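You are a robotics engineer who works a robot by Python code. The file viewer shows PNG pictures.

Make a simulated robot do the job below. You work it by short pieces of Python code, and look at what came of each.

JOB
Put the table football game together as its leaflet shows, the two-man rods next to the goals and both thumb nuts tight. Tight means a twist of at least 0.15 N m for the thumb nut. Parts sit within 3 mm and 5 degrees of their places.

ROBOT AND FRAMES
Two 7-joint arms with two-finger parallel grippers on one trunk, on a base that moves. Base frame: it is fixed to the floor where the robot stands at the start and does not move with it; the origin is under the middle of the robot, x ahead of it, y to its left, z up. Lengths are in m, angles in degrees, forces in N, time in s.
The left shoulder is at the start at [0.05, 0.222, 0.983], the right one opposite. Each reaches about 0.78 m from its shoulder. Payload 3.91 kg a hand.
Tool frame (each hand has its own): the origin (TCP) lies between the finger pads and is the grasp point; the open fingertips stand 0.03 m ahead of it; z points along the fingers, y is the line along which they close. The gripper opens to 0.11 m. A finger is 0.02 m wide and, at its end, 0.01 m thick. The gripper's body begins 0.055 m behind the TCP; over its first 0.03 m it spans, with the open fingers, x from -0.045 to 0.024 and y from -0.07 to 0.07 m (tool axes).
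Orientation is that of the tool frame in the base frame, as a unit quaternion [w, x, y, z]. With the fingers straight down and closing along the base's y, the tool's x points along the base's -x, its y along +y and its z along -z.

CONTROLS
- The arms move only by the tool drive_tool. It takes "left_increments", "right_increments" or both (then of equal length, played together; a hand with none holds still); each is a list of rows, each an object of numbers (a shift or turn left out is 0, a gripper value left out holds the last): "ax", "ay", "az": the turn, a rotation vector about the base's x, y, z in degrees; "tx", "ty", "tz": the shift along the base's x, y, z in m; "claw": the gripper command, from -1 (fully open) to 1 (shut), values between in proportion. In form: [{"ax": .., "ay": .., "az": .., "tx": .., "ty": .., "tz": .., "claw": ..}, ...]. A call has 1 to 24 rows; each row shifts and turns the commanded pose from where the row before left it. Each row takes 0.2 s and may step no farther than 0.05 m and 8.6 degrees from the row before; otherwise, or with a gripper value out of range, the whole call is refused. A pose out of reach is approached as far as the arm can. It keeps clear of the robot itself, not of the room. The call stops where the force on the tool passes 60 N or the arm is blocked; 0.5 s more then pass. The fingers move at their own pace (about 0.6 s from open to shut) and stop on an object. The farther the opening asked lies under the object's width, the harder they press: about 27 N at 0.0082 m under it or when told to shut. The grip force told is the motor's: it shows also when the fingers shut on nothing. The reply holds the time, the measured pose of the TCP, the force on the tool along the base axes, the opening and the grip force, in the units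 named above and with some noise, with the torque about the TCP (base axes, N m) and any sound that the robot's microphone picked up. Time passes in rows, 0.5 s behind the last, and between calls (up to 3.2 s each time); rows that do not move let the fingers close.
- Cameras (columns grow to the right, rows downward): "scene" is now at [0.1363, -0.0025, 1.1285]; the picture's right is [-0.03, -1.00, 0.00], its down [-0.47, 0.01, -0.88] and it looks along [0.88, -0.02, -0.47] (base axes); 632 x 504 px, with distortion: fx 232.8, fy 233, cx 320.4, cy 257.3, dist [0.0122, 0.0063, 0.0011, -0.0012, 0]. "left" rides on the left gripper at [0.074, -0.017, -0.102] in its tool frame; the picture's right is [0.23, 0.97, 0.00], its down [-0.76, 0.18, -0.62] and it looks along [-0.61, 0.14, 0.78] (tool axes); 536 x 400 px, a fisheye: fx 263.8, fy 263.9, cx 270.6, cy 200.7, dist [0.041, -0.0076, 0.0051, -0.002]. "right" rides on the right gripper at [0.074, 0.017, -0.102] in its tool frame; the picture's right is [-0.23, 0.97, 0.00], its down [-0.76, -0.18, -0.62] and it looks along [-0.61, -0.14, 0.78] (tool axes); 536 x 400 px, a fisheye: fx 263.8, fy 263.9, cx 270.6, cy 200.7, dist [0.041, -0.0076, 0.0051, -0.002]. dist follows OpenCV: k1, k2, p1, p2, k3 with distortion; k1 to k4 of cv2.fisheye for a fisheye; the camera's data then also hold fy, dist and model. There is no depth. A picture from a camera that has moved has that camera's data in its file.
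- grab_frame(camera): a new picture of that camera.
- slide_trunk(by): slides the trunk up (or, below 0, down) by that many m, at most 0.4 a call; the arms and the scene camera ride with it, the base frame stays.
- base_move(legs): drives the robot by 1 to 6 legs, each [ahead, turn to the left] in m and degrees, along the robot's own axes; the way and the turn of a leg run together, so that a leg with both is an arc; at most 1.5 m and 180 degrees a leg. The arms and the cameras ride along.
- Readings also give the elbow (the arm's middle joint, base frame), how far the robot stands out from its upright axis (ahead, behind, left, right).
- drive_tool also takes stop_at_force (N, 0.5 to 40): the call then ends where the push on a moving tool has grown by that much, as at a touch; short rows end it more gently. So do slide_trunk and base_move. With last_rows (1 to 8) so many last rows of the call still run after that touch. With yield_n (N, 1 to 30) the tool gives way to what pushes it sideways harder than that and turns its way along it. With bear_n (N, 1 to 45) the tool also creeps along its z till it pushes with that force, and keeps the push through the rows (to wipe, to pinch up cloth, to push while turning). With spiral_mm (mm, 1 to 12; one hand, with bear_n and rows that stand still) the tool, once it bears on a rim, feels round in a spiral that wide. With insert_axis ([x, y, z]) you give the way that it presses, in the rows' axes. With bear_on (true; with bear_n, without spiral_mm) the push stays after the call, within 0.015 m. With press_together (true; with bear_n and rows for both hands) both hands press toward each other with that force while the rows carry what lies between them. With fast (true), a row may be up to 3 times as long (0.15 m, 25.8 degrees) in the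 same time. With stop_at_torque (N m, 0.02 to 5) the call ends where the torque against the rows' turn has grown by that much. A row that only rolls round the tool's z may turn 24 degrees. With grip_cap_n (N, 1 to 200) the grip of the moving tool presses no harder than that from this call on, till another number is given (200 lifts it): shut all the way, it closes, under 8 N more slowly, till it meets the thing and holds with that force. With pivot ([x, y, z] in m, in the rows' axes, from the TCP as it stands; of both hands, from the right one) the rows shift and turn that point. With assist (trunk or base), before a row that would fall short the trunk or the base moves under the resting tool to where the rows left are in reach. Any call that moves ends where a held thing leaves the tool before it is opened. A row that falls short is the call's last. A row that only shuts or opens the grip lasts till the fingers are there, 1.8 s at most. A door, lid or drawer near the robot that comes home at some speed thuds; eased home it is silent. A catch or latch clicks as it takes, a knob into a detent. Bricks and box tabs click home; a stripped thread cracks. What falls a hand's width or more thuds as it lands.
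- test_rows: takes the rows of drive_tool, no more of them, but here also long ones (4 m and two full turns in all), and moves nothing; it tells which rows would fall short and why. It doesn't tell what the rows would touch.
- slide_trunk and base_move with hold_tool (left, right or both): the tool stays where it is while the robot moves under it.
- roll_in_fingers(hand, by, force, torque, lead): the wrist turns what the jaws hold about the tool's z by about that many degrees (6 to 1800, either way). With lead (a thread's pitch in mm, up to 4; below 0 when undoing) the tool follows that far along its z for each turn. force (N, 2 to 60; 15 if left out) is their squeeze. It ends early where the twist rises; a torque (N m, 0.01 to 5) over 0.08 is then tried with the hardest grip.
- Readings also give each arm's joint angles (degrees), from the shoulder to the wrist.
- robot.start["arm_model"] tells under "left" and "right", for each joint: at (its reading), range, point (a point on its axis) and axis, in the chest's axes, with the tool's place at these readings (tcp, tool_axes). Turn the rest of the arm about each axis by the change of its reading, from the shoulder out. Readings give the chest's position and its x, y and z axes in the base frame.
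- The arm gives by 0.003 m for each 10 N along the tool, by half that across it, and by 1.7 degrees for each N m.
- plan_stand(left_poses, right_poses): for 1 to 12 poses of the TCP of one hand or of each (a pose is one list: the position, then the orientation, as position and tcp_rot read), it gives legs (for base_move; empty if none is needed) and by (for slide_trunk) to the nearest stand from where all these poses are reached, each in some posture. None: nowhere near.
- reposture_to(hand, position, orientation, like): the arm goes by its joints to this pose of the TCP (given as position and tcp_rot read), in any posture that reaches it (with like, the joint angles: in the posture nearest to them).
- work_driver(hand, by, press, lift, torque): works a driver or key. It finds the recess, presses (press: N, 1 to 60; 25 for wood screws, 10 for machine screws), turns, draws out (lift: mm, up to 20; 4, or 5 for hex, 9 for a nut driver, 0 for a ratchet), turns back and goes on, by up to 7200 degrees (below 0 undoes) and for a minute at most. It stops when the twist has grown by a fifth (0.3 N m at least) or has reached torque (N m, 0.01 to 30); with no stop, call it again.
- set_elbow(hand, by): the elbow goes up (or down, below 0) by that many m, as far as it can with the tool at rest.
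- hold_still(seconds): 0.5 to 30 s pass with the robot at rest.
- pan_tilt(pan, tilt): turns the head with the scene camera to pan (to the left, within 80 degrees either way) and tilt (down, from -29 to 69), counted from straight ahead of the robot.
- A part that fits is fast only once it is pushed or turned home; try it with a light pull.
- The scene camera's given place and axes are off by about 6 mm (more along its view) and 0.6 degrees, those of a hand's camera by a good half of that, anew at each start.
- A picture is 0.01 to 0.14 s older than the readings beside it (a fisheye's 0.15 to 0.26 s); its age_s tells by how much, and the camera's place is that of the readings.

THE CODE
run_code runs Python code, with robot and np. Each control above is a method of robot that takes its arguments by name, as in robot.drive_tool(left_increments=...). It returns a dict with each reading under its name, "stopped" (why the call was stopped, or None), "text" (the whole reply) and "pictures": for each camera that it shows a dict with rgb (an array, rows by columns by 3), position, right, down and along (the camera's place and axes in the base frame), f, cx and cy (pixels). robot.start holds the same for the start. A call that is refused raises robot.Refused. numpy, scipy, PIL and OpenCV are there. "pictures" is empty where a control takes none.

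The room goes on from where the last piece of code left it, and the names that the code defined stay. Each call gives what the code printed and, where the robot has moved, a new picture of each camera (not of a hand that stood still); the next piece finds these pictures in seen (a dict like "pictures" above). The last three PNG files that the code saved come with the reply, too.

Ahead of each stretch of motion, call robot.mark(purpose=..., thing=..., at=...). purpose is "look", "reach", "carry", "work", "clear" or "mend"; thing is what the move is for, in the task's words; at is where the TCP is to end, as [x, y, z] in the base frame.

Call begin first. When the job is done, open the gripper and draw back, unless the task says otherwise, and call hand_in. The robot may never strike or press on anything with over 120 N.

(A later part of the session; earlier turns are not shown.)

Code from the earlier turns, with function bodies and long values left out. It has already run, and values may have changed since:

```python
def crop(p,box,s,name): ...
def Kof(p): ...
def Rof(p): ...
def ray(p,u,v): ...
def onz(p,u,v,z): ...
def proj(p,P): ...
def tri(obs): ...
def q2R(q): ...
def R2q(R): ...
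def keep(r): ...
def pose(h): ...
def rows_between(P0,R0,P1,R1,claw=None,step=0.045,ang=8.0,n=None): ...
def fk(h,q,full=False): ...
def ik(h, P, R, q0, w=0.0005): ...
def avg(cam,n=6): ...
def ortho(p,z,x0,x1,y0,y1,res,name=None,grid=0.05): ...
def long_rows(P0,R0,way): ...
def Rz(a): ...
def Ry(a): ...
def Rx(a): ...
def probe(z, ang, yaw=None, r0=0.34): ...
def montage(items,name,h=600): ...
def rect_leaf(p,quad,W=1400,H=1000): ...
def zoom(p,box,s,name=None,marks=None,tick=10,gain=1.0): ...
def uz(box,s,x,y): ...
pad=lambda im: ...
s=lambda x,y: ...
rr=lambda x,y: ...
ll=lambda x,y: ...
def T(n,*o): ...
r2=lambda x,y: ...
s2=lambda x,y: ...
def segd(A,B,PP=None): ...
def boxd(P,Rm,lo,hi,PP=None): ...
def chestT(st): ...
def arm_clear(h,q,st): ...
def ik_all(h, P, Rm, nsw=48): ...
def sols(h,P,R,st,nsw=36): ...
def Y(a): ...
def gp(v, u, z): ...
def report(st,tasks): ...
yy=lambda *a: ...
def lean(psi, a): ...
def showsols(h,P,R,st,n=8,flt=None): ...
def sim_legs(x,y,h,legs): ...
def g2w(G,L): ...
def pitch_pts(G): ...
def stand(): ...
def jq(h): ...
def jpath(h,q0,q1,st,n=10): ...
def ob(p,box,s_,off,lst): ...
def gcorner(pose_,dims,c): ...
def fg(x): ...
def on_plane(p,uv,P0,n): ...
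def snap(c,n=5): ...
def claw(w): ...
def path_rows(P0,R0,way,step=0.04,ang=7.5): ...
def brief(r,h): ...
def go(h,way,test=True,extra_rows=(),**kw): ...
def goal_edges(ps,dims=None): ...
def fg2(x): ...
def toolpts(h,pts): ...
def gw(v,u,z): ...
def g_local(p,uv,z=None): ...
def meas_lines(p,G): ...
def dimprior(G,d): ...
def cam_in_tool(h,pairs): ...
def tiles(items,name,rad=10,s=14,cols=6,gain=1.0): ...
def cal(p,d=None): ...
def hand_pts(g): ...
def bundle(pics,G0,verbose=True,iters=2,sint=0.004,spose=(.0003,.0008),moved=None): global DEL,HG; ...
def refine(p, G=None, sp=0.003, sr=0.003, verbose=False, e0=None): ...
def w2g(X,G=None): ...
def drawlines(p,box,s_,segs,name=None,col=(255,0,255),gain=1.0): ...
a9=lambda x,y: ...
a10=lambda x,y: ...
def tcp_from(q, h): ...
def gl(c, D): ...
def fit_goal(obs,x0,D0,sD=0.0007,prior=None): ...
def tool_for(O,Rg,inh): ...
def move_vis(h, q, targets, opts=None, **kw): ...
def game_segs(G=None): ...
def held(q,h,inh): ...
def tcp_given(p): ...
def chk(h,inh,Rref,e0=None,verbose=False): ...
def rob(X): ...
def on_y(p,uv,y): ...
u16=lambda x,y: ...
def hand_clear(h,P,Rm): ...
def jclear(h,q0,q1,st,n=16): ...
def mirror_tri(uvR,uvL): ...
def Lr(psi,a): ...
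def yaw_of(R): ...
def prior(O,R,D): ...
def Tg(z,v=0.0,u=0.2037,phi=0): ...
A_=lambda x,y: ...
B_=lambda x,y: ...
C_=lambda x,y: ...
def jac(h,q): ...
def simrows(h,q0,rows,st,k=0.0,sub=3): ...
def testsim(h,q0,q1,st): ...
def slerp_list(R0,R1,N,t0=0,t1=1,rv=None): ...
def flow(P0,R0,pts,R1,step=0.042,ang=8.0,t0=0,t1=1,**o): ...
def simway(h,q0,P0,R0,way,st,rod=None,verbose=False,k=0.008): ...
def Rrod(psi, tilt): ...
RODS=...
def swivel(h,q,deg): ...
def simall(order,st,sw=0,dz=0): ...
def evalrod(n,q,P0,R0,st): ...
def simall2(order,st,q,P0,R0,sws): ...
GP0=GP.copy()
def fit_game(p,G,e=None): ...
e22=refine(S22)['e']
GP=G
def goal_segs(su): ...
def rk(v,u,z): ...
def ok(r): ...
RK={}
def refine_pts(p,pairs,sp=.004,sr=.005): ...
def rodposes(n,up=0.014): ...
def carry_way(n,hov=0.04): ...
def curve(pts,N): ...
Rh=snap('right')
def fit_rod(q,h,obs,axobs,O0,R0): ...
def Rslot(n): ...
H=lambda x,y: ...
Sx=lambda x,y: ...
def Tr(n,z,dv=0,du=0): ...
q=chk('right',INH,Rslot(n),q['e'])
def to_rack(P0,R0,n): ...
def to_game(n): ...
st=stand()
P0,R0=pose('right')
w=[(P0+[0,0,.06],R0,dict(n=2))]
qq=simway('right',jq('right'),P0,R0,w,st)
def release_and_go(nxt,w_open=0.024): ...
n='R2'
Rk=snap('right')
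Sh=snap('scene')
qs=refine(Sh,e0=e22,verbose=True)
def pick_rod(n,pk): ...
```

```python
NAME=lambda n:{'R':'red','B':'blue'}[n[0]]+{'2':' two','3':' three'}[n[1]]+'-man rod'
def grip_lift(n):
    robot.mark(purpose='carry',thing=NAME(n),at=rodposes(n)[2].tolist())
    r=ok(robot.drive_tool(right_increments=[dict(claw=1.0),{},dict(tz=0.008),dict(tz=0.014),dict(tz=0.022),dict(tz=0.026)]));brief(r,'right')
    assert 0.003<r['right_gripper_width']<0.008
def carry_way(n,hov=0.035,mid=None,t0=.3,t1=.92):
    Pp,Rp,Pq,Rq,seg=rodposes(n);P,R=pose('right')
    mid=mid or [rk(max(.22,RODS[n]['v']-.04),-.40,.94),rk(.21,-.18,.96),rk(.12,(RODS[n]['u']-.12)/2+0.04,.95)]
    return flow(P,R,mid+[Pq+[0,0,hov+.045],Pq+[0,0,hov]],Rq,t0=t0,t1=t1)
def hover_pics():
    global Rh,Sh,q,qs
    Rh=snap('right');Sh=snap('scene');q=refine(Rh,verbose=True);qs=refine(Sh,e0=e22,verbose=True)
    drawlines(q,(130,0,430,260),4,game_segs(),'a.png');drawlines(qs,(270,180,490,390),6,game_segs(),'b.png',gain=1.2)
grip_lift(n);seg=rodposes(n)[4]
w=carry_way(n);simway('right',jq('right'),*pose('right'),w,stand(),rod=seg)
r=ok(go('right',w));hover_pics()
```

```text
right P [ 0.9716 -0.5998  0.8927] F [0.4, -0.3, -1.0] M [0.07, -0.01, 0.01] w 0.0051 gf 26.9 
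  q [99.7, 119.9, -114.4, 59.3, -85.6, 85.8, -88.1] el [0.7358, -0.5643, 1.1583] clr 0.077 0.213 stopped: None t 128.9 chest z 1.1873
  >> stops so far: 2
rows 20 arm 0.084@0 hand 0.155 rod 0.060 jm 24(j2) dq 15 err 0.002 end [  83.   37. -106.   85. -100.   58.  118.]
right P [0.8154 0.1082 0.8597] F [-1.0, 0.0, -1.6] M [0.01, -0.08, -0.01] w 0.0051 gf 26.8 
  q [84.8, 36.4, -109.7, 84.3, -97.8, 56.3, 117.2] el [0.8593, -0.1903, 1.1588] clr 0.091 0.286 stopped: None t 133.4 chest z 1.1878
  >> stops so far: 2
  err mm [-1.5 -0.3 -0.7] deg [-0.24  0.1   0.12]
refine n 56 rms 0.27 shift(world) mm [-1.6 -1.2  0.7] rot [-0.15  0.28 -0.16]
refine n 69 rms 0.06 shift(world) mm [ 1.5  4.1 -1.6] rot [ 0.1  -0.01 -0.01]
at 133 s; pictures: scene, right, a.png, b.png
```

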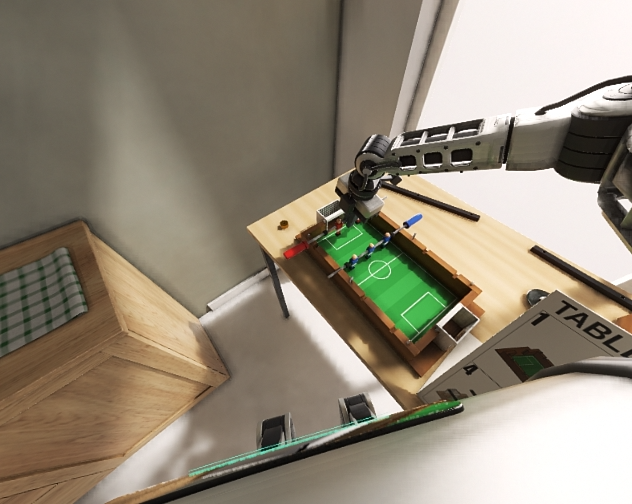

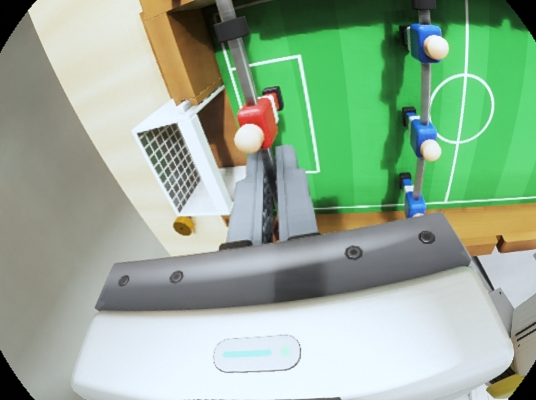

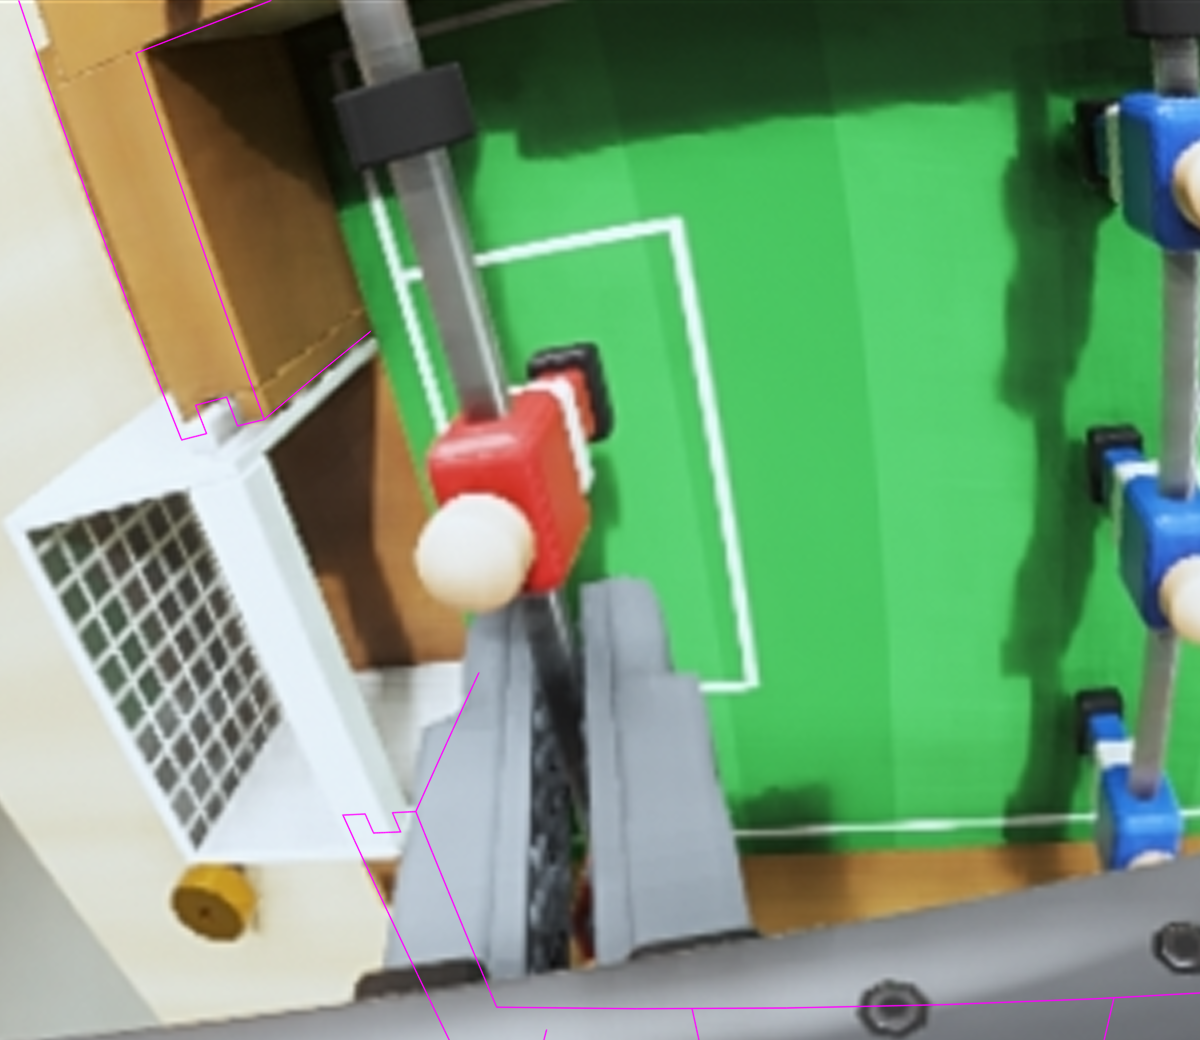

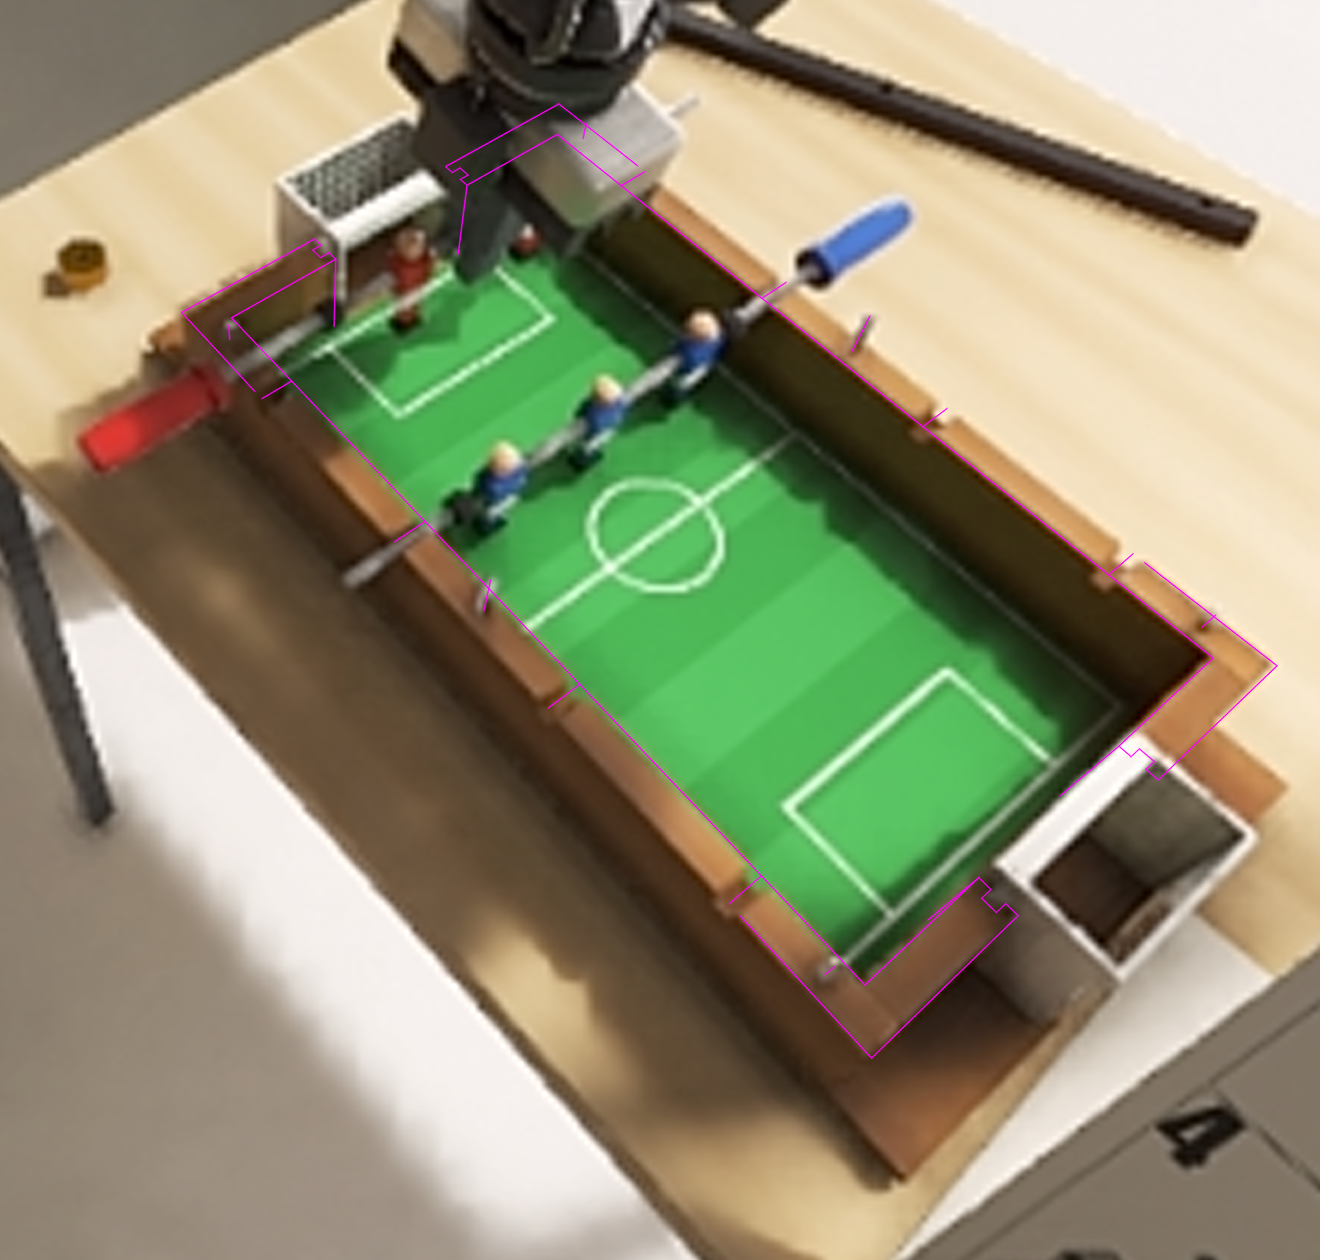

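```python
import inspect
obs=[(q,uz((130,0),4,405,115),[.08,0,0],1.0),(q,uz((130,0),4,474,552),[.036,0,.016],1.0),
(qs,uz((270,180),6,697,101),[.14,0,0],1.0),(qs,uz((270,180),6,411,246),[-.036,0,.016],1.0),(qs,uz((270,180),6,335,316),[-.08,0,0],1.0),(qs,uz((270,180),6,212,385),[-.138,0,0],1.5),(qs,uz((270,180),6,92,452),[-.2,0,0],2.0)]
INH=fit_rod(q,'right',obs,[(q,uz((130,0),4,376,0))],g2w(GP,[0,RODS[n]['u'],.078])[0],Rslot(n))
O,Rg=held(q,'right',INH)
pts=[O+Rg.apply([x,0,0]) for x in np.arange(-.2,.141,.02)]+[O+Rg.apply([x,0,.016]) for x in(-.036,.036)]
zoom(q,(130,0,430,260),4,'a.png',marks=proj(q,pts));zoom(qs,(270,180,490,390),6,'b.png',marks=proj(qs,pts))
```

```text
res [ 0.5 -0.5  0.1  0.1 -0.2  0.4 -0.1 -0.5 -1.3  0.1  0.1 -0.3 -0.9  0.6 -0.4 -0.2  0.1]
rod in game mm [ -2.  132.6  80.2] rot(own axes) [-0.68  0.37  0.22] in tool [-2.9  0.  11.2] [ 1.     -0.0014 -0.0008]
at 133 s; pictures: a.png, b.png
```

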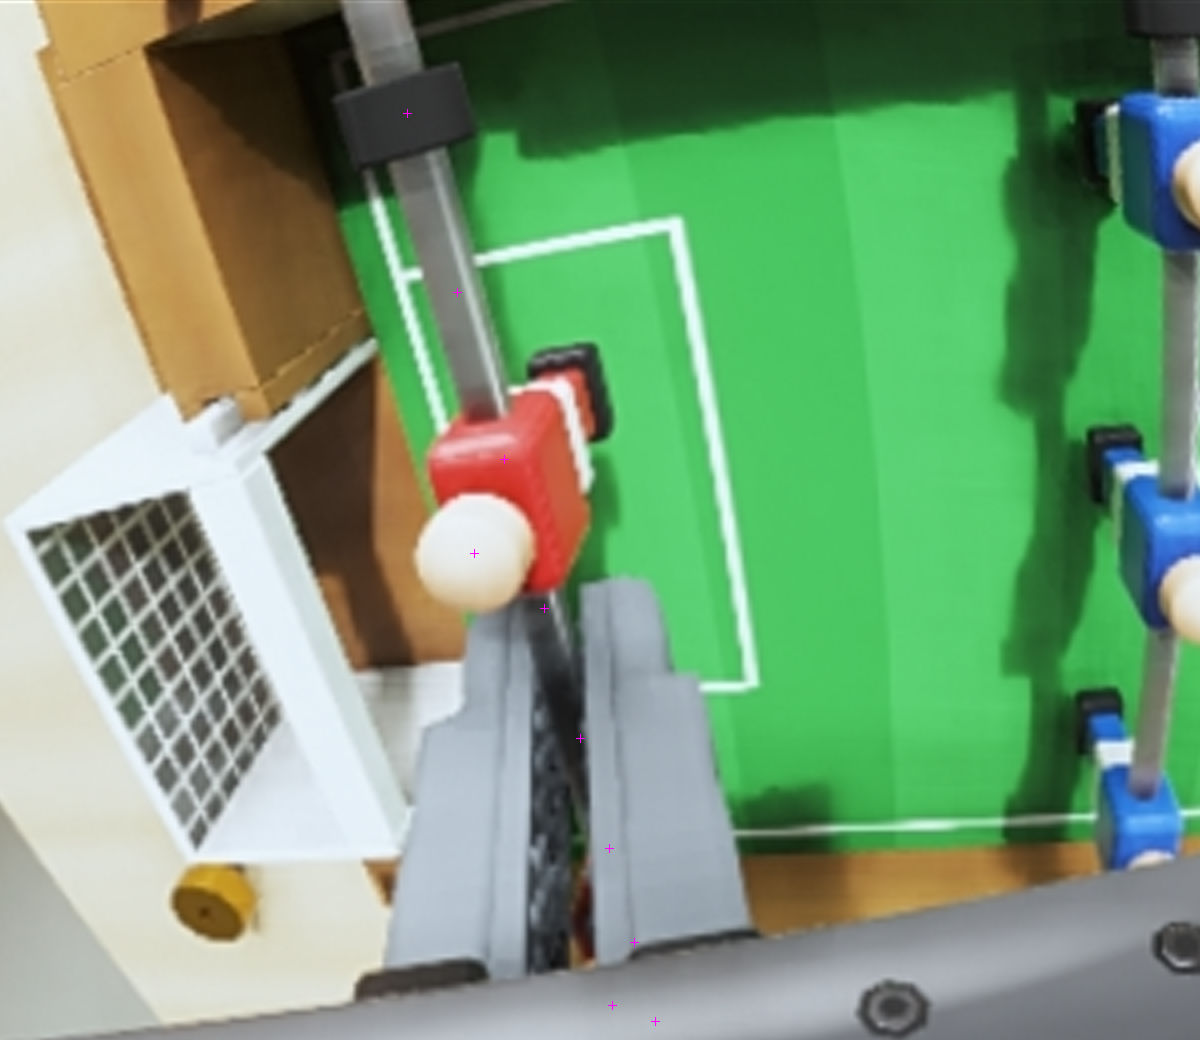

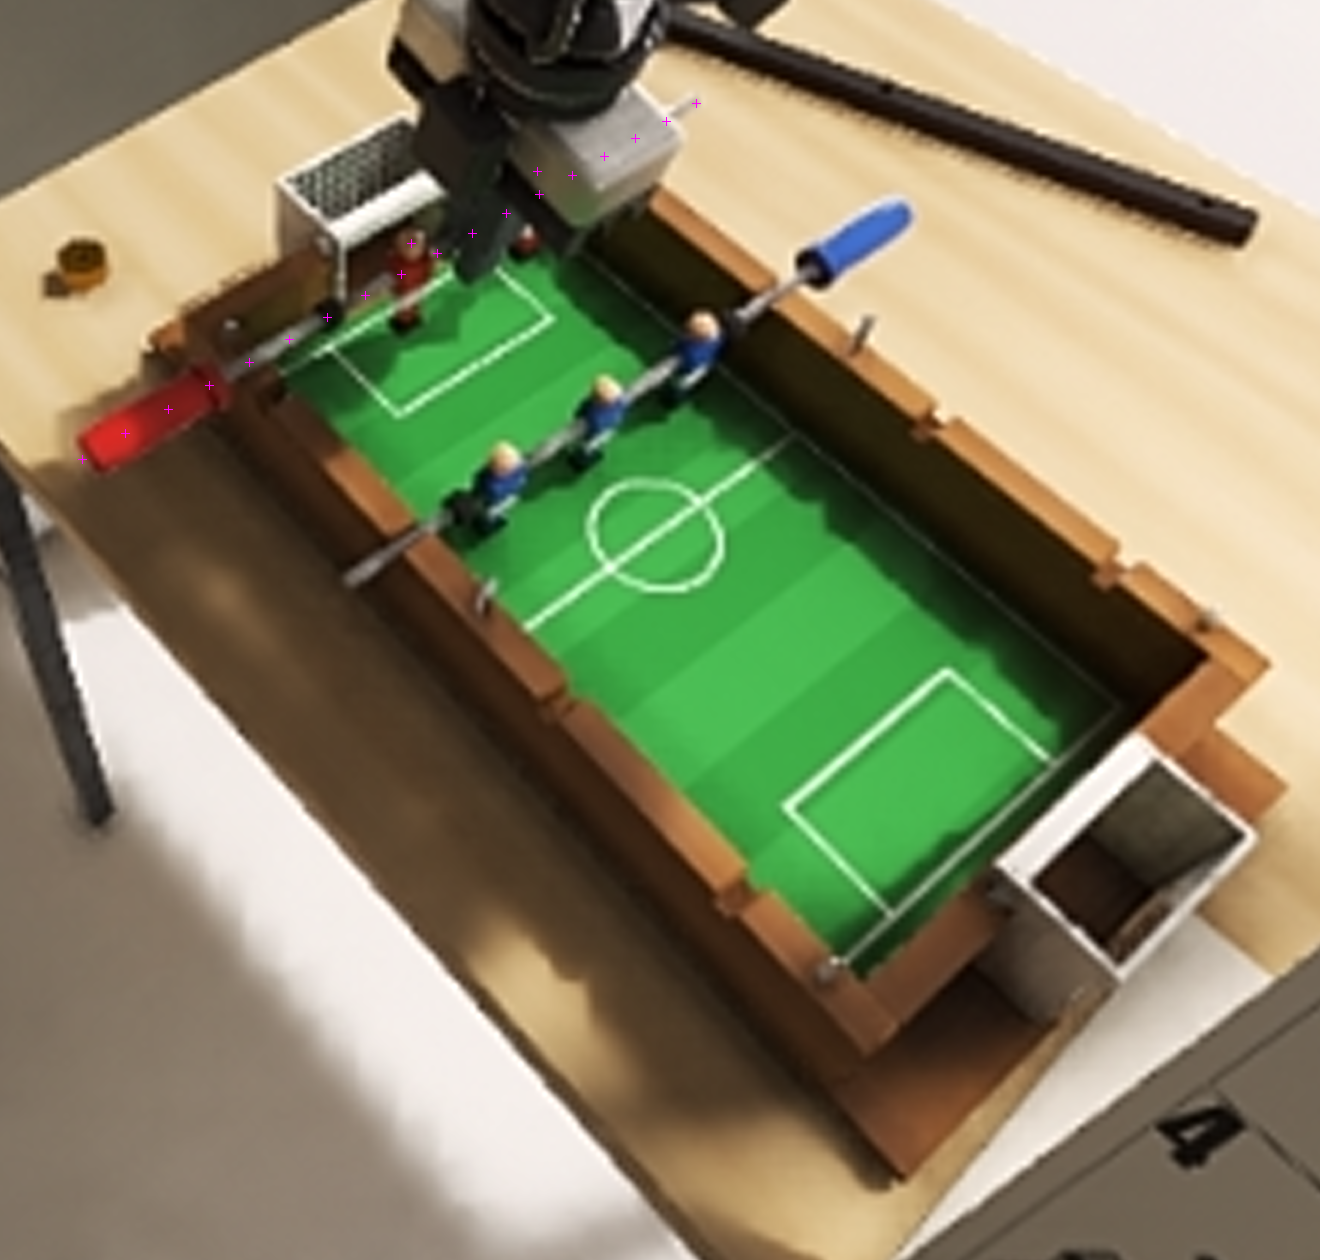

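```python
robot.mark(purpose='carry',thing=NAME(n),at=rodposes(n)[2].tolist())
ok(move_vis('right',q,[Tr(n,.068),Tr(n,.054)],[dict(n=2),dict(n=2)]))
q=chk('right',INH,Rslot(n),q['e'])
drawlines(q,(130,0,430,260),4,game_segs(),'a.png')
```

```text
right P [0.8178 0.1097 0.8349] F [0.0, 0.1, -0.9] M [-0.01, -0.05, 0.0] w 0.0051 gf 26.7 
  q [81.8, 34.8, -110.2, 81.0, -99.7, 53.6, 117.5] el [0.8548, -0.185, 1.1439] clr 0.083 0.286 stopped: None t 134.5 chest z 1.1878
  >> stops so far: 2
  err mm [ 0.2 -0.4  1.4] deg [-0.3   0.04 -0.28]
held in game mm [  0.5 136.7  57.1] [-0.18  0.03 -0.16] n 52
at 135 s; pictures: scene, right, a.png
```

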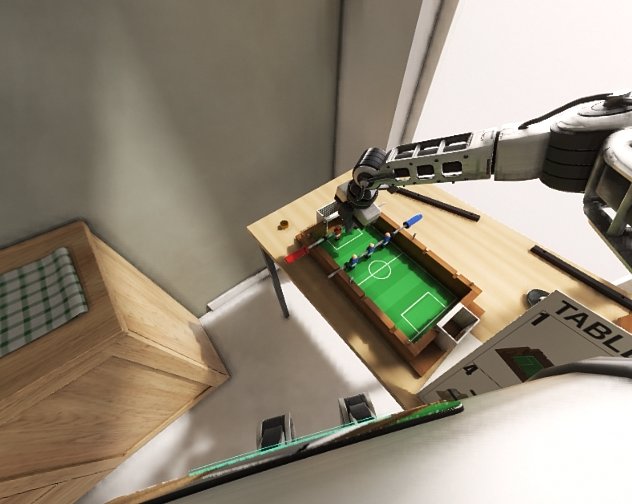

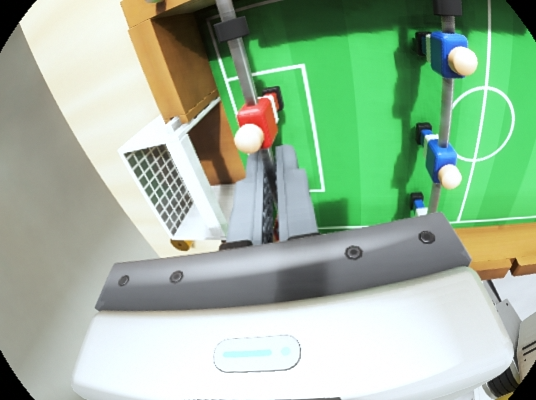

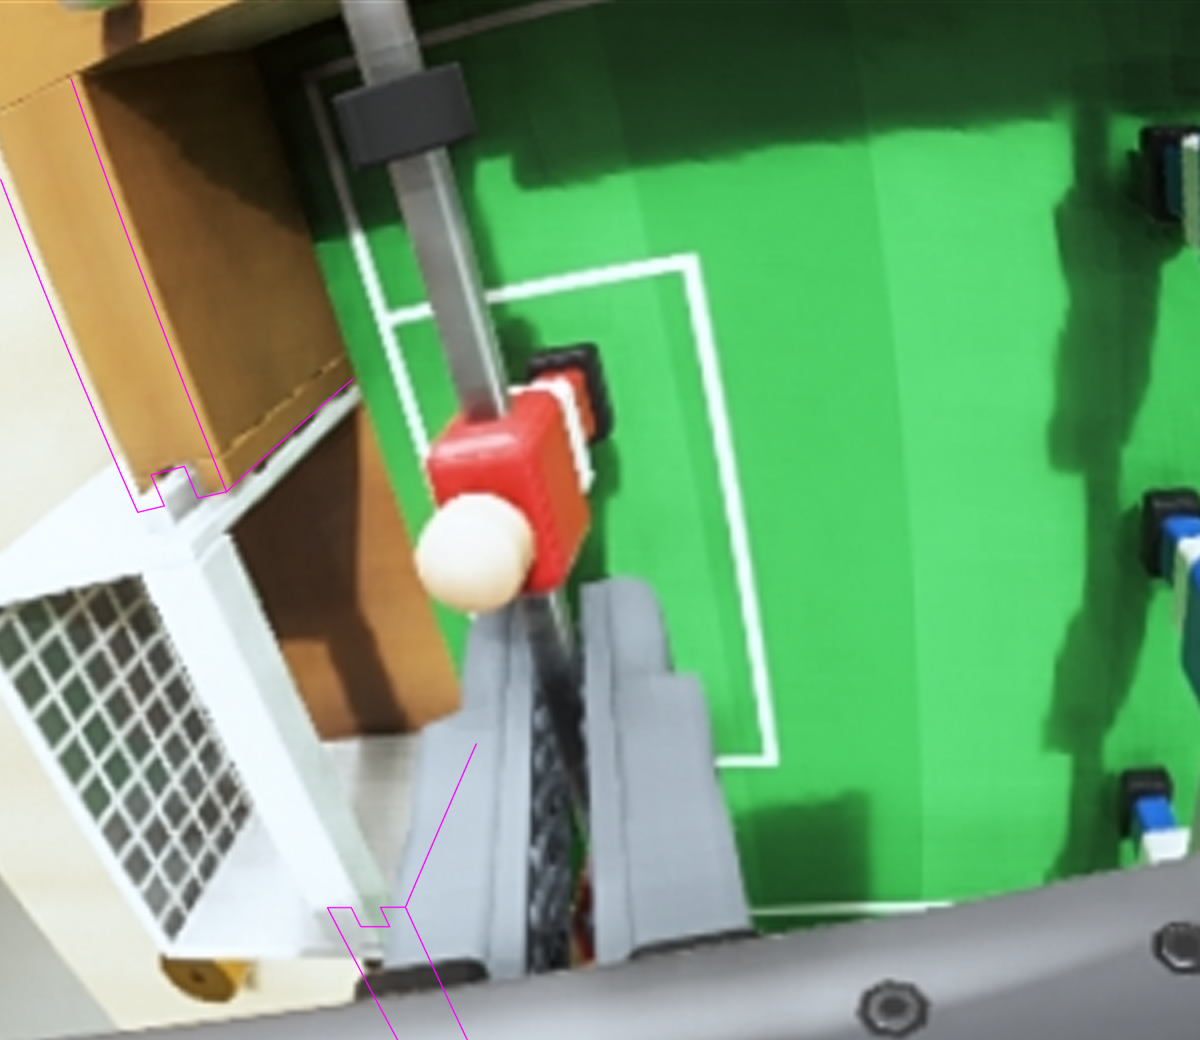

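```python
r=move_vis('right',q,[Tr(n,.050),Tr(n,.037)],[dict(n=3),dict(n=5)],stop_at_force=2.5)
q=chk('right',INH,Rslot(n),q['e'])
S=snap('scene');qs=refine(S,e0=e22);zoom(qs,(270,180,490,390),6,'b.png',gain=1.2)
```

```text
right P [0.8164 0.1096 0.8224] F [0.6, -0.8, -0.2] M [0.0, -0.01, 0.01] w 0.0051 gf 26.8 
  q [80.2, 34.7, -110.4, 80.5, -100.9, 51.7, 117.7] el [0.8532, -0.1844, 1.1388] clr 0.078 0.282 stopped: stopped in row 7 (right hand): the force on the tool changed by as much as was asked; the commanded pose now lies on the row's line, as far along as the tool got t 136.4 chest z 1.1878
  >> stops so far: 2
  >> stopped in row 7 (right hand): the force on the tool changed by as much as was asked; the commanded pose now lies on the row's line, as far along as the tool got
  err mm [-0.6  1.5  7.6] deg [0.44 0.32 0.21]
held in game mm [ -0.5 135.   40.7] [0.42 0.29 0.03] n 48
at 136 s; pictures: scene, right, b.png
```

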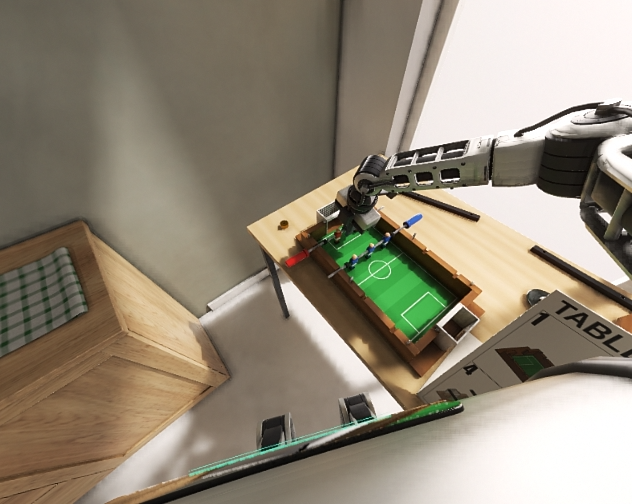

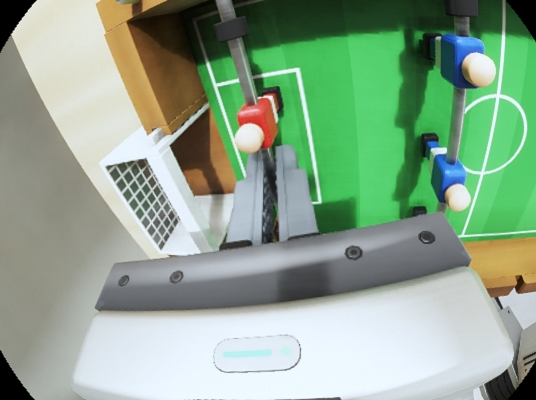

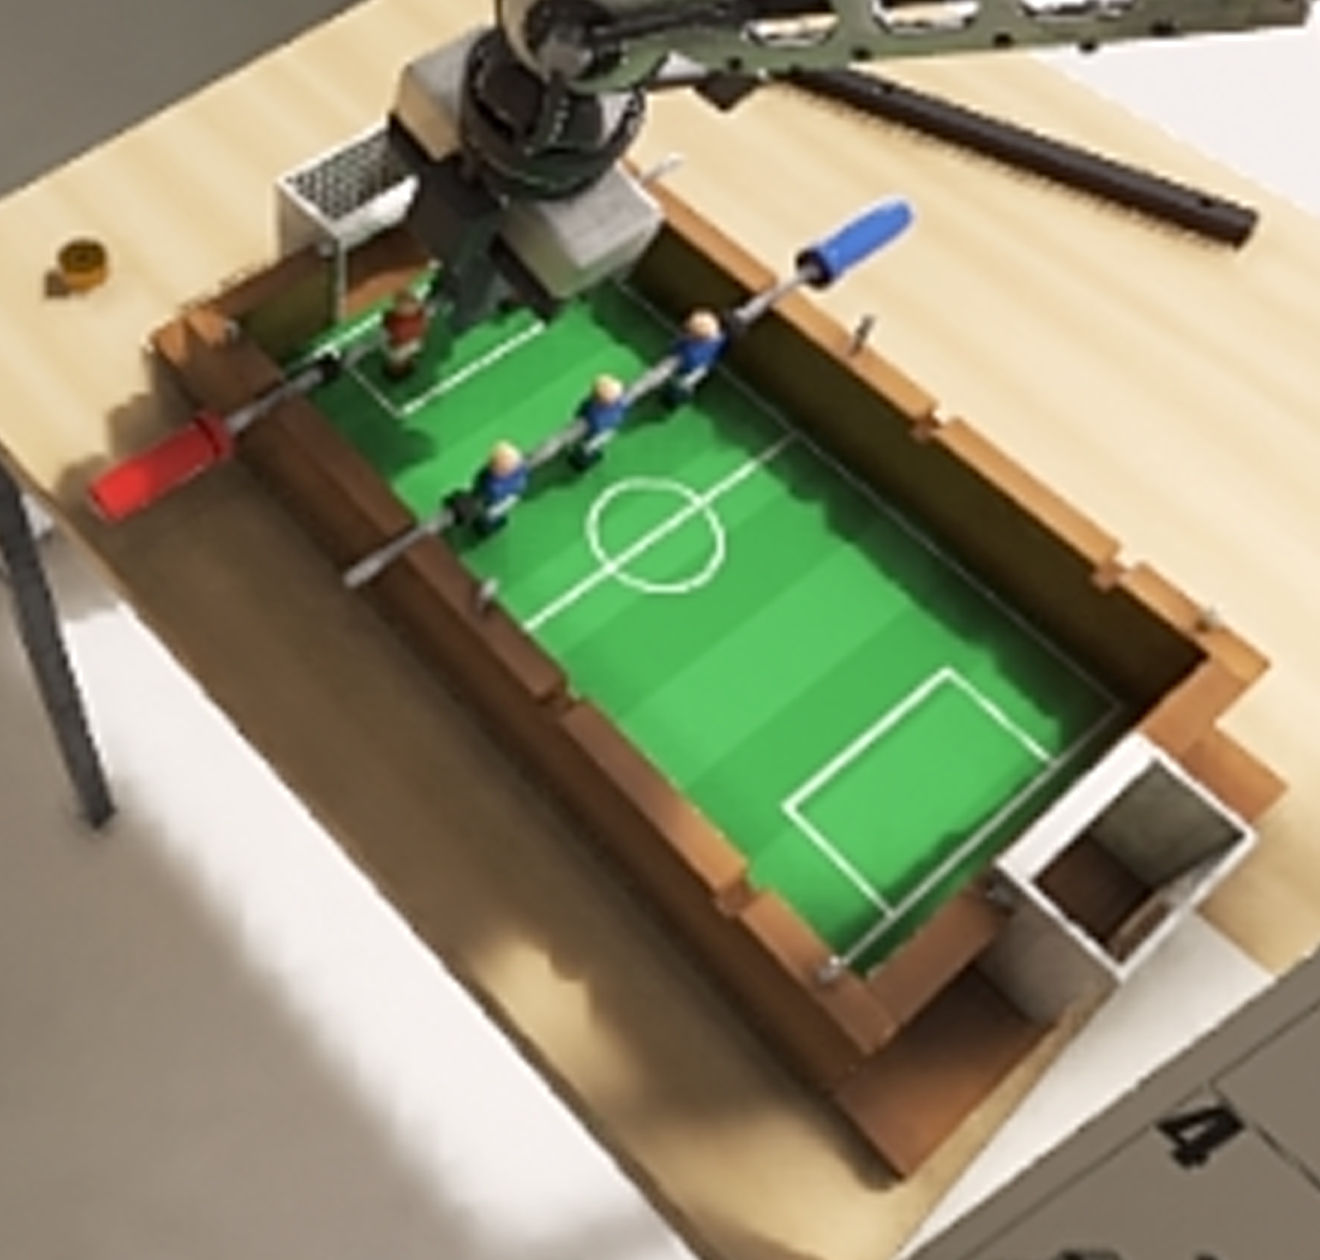

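```python
st=stand()
def simall(n,mid=None,t0=.3,t1=.92,q0=None,verbose=False):
    P0,R0=pose('right');P0=P0-R0.apply([0,0,.06])
    q1=simrows('right',jq('right'),[dict(tx=(P0-pose('right')[0])[0],ty=(P0-pose('right')[0])[1],tz=(P0-pose('right')[0])[2])],st,0.008)[-1]
    w,w2=to_rack(P0,R0,n);Pp,Rp,Pq,Rq,seg=rodposes(n)
    q2=simway('right',q1,P0,R0,w,st)
    q3=simway('right',q2,w[-1][0],w[-1][1],w2+[(Pp+[0,0,.07],Rp,{})],st)
    P=Pp+[0,0,.07];hov=.035
    mid=mid or [rk(max(.22,RODS[n]['v']-.04),-.40,.94),rk(.21,-.18,.96),rk(.12,(RODS[n]['u']-.12)/2+0.04,.95)]
    cw=flow(P,Rp,mid+[Pq+[0,0,hov+.045],Pq+[0,0,hov]],Rq,t0=t0,t1=t1)
    q4=simway('right',q3,P,Rp,cw,st,rod=seg,verbose=verbose)
    q5=simway('right',q4,cw[-1][0],Rq,[(Pq,Rq,{})],st,rod=seg)
    return cw
for s_ in(0.029,-0.029):
    RODS['R3']['s']=s_
    for mid,t0,t1 in[(None,.3,.92),([rk(.22,-.40,.94),rk(.22,-.18,.96),np.array([.92,-.02,.95])],.3,.8)]:
        print(s_,mid);simall('R3',mid,t0,t1)
```

```text
0.029 None
rows 17 arm 0.092@16 hand 0.159 rod 9.000 jm 23(j6) dq 13 err 0.003 end [  92.  121. -114.   69.  -80.   87.  -81.]
rows 6 arm 0.062@3 hand 0.165 rod 9.000 jm 17(j3) dq 9 err 0.003 end [  89.  125. -113.   76.  -79.   85.  -79.]
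rows 19 arm 0.042@18 hand 0.087 rod 0.035 jm 17(j4) dq 18 err 0.003 end [  73.   75. -104.  123. -123.   52.  125.]
rows 1 arm 0.031@0 hand 0.084 rod 0.189 jm 25(j4) dq 5 err 0.003 end [  69.   72. -106.  119. -127.   48.  127.]
0.029 [array([ 0.9555, -0.4234,  0.94  ]), array([ 0.98  , -0.2048,  0.96  ]), array([ 0.92, -0.02,  0.95])]
rows 17 arm 0.092@16 hand 0.159 rod 9.000 jm 23(j6) dq 13 err 0.003 end [  92.  121. -114.   69.  -80.   87.  -81.]
rows 6 arm 0.062@3 hand 0.165 rod 9.000 jm 17(j3) dq 9 err 0.003 end [  89.  125. -113.   76.  -79.   85.  -79.]
rows 24 arm 0.042@23 hand 0.087 rod 0.042 jm 18(j4) dq 17 err 0.003 end [  74.   75. -104.  123. -123.   52.  125.]
rows 1 arm 0.031@0 hand 0.084 rod 0.189 jm 25(j4) dq 5 err 0.003 end [  69.   72. -106.  119. -127.   48.  127.]
-0.029 None
rows 18 arm 0.087@17 hand 0.158 rod 9.000 jm 22(j6) dq 12 err 0.003 end [  94.  121. -116.   57.  -80.   88.  -93.]
rows 6 arm 0.051@3 hand 0.165 rod 9.000 jm 15(j3) dq 9 err 0.003 end [  91.  126. -115.   65.  -80.   86.  -90.]
rows 19 arm 0.028@18 hand 0.089 rod 0.079 jm 10(j4) dq 21 err 0.003 end [  72.   68. -105.  130. -131.   58.  139.]
rows 1 arm 0.013@0 hand 0.085 rod 0.189 jm 19(j4) dq 5 err 0.003 end [  67.   66. -107.  125. -137.   54.  141.]
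-0.029 [array([ 0.9555, -0.4234,  0.94  ]), array([ 0.98  , -0.2048,  0.96  ]), array([ 0.92, -0.02,  0.95])]
rows 18 arm 0.087@17 hand 0.158 rod 9.000 jm 22(j6) dq 12 err 0.003 end [  94.  121. -116.   57.  -80.   88.  -93.]
rows 6 arm 0.051@3 hand 0.165 rod 9.000 jm 15(j3) dq 9 err 0.003 end [  91.  126. -115.   65.  -80.   86.  -90.]
rows 24 arm 0.028@23 hand 0.089 rod 0.091 jm 10(j4) dq 18 err 0.003 end [  72.   68. -105.  130. -131.   58.  139.]
rows 1 arm 0.013@0 hand 0.085 rod 0.189 jm 19(j4) dq 5 err 0.003 end [  67.   66. -107.  125. -137.   54.  142.]
at 136 s; pictures: none, as the robot has not moved
```

```python
RODS['R3']['s']=0.029
release_and_go('R3');n='R3'
Rk=snap('right');zoom(cal(Rk),(60,0,480,260),3.4,'a.png',marks=proj(cal(Rk),[v for k,v in RK.items() if k[:2] in('R3','B2')]))
S=snap('scene');qs=refine(S,e0=e22);zoom(qs,(270,180,490,390),6,'b.png',gain=1.2)
```

```text
right P [0.814  0.0982 0.882 ] F [0.0, 0.3, 0.7] M [-0.01, 0.02, 0.01] w 0.0242 gf 0.1 
  q [86.8, 40.1, -108.5, 90.3, -99.7, 58.7, 119.9] el [0.8664, -0.2069, 1.1677] clr 0.096 0.275 stopped: None t 138.3 chest z 1.1878
  >> stops so far: 2
  err mm [-0.2  1.6  1.1] deg [-0.28 -0.55 -0.07]
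rows 17 arm 0.092@16 hand 0.158 rod 9.000 jm 23(j6) dq 13 err 0.004 end [  92.  121. -114.   69.  -80.   87.  -81.]
right P [ 0.9379 -0.5709  0.8937] F [-0.5, 0.1, 0.3] M [0.01, -0.02, -0.01] w 0.0242 gf 0.1 
  q [96.3, 122.5, -114.4, 69.3, -83.6, 89.1, -81.3] el [0.724, -0.5706, 1.1676] clr 0.084 0.184 stopped: None t 142.3 chest z 1.1906
  >> stops so far: 2
  err mm [ 1.1 -2.6 -1.4] deg [-0.15  0.27  0.18]
at 142 s; pictures: scene, right, a.png, b.png
```

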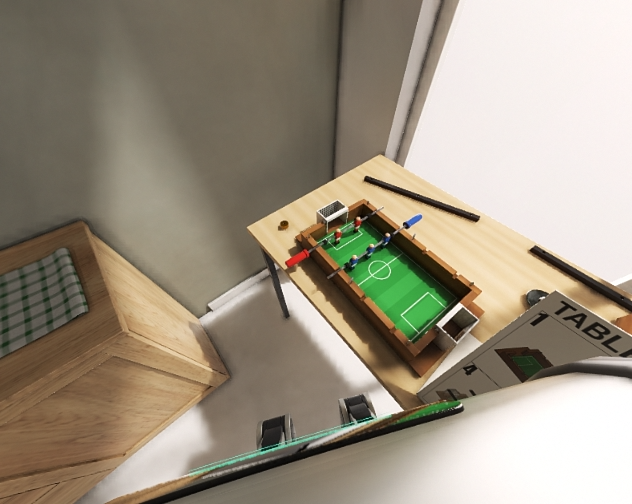

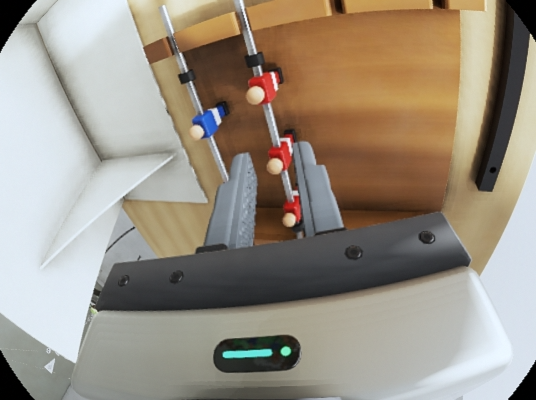

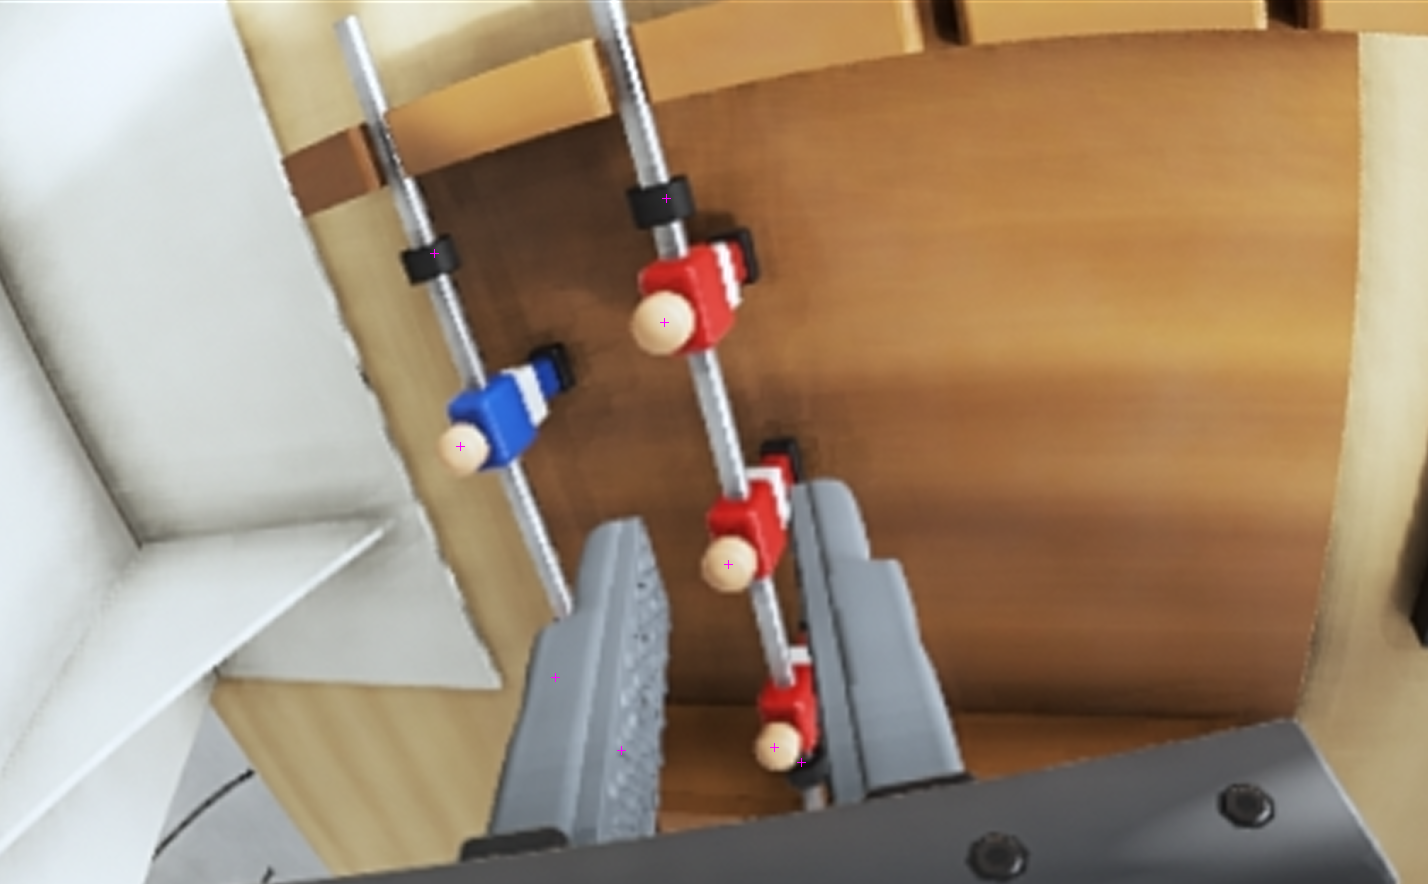

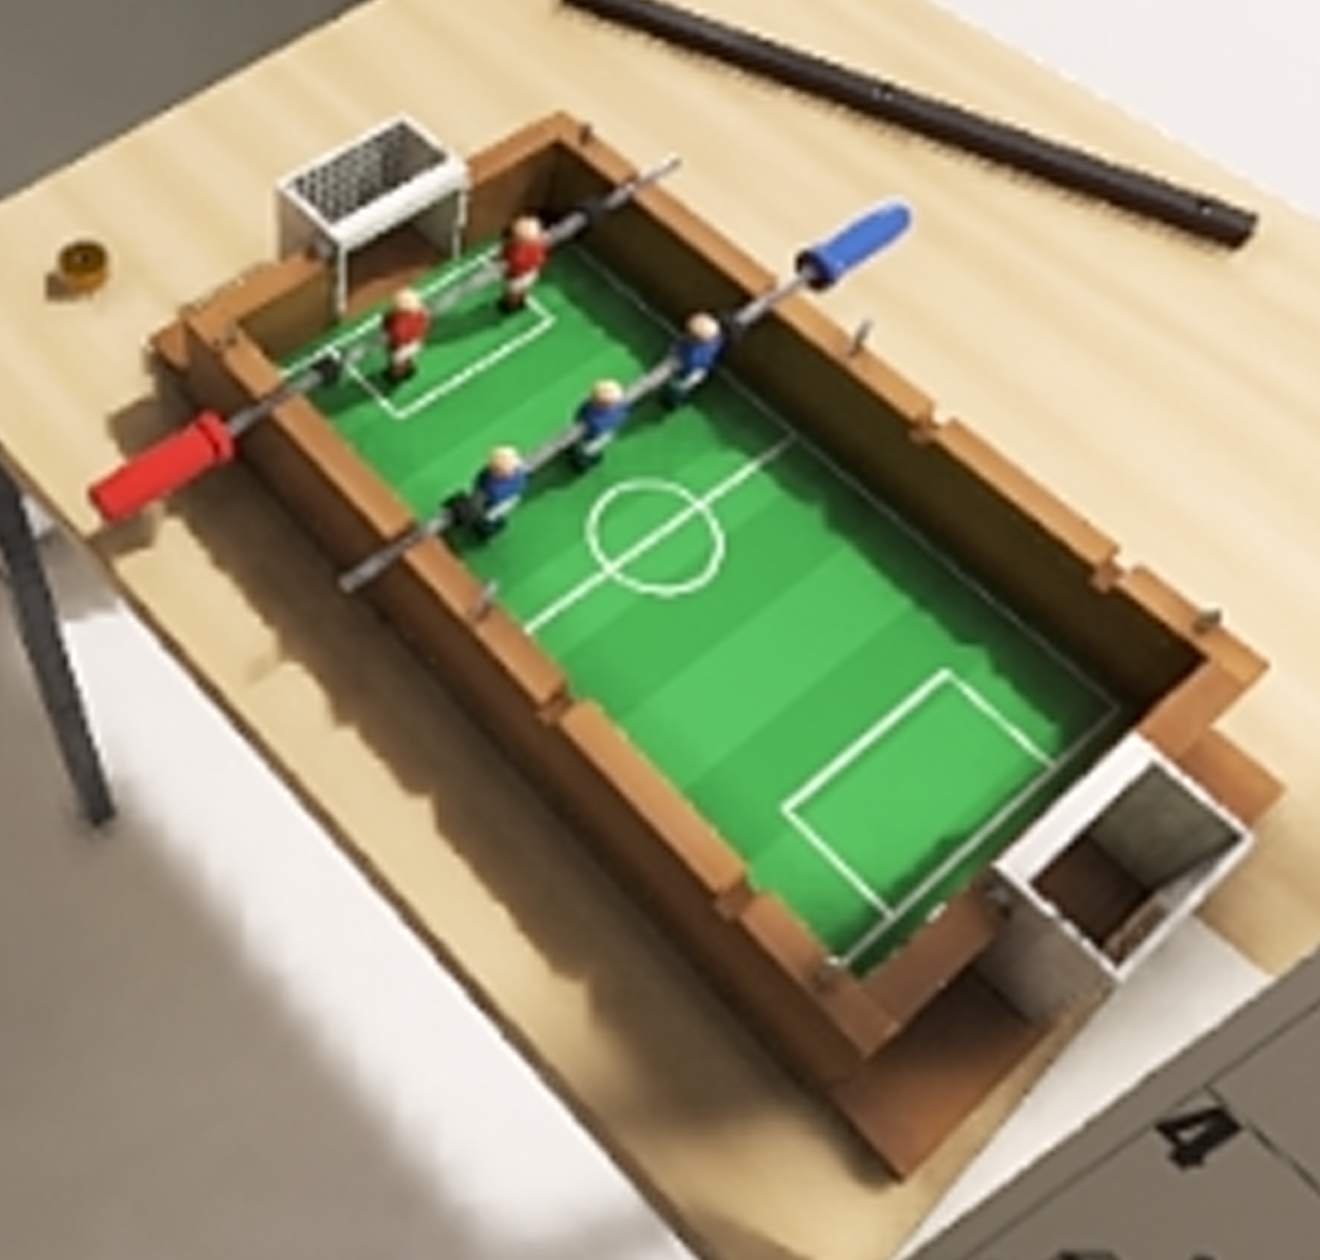

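```python
pick_rod('R3',{'R3 c1':(660,201),'R3 h1':(663,323),'R3 h2':(729,565),'R3 h3':(777,747),'B2 c1':(430,259),'B2 h1':(463,449)})
```

```text
res [ 0.7 -0.1 -0.2  0.2 -0.2 -0.  -0.1 -0.1  0.5 -0.4 -0.7  0.4] shift [0.6 0.2 0.2] [-0.22 -0.16 -0.59]
right P [ 0.9143 -0.5651  0.8229] F [-0.2, -0.2, 0.3] M [0.01, 0.02, 0.02] w 0.0242 gf 0.0 
  q [102.4, 123.3, -128.6, 69.8, -83.4, 79.0, -80.9] el [0.7212, -0.5703, 1.1415] clr 0.051 0.185 stopped: None t 143.8 chest z 1.1856
  >> stops so far: 2
  err mm [-0.9  2.  -1.2] deg [-0.15 -0.22 -0.27]
at 144 s; pictures: scene, right, a.png
```

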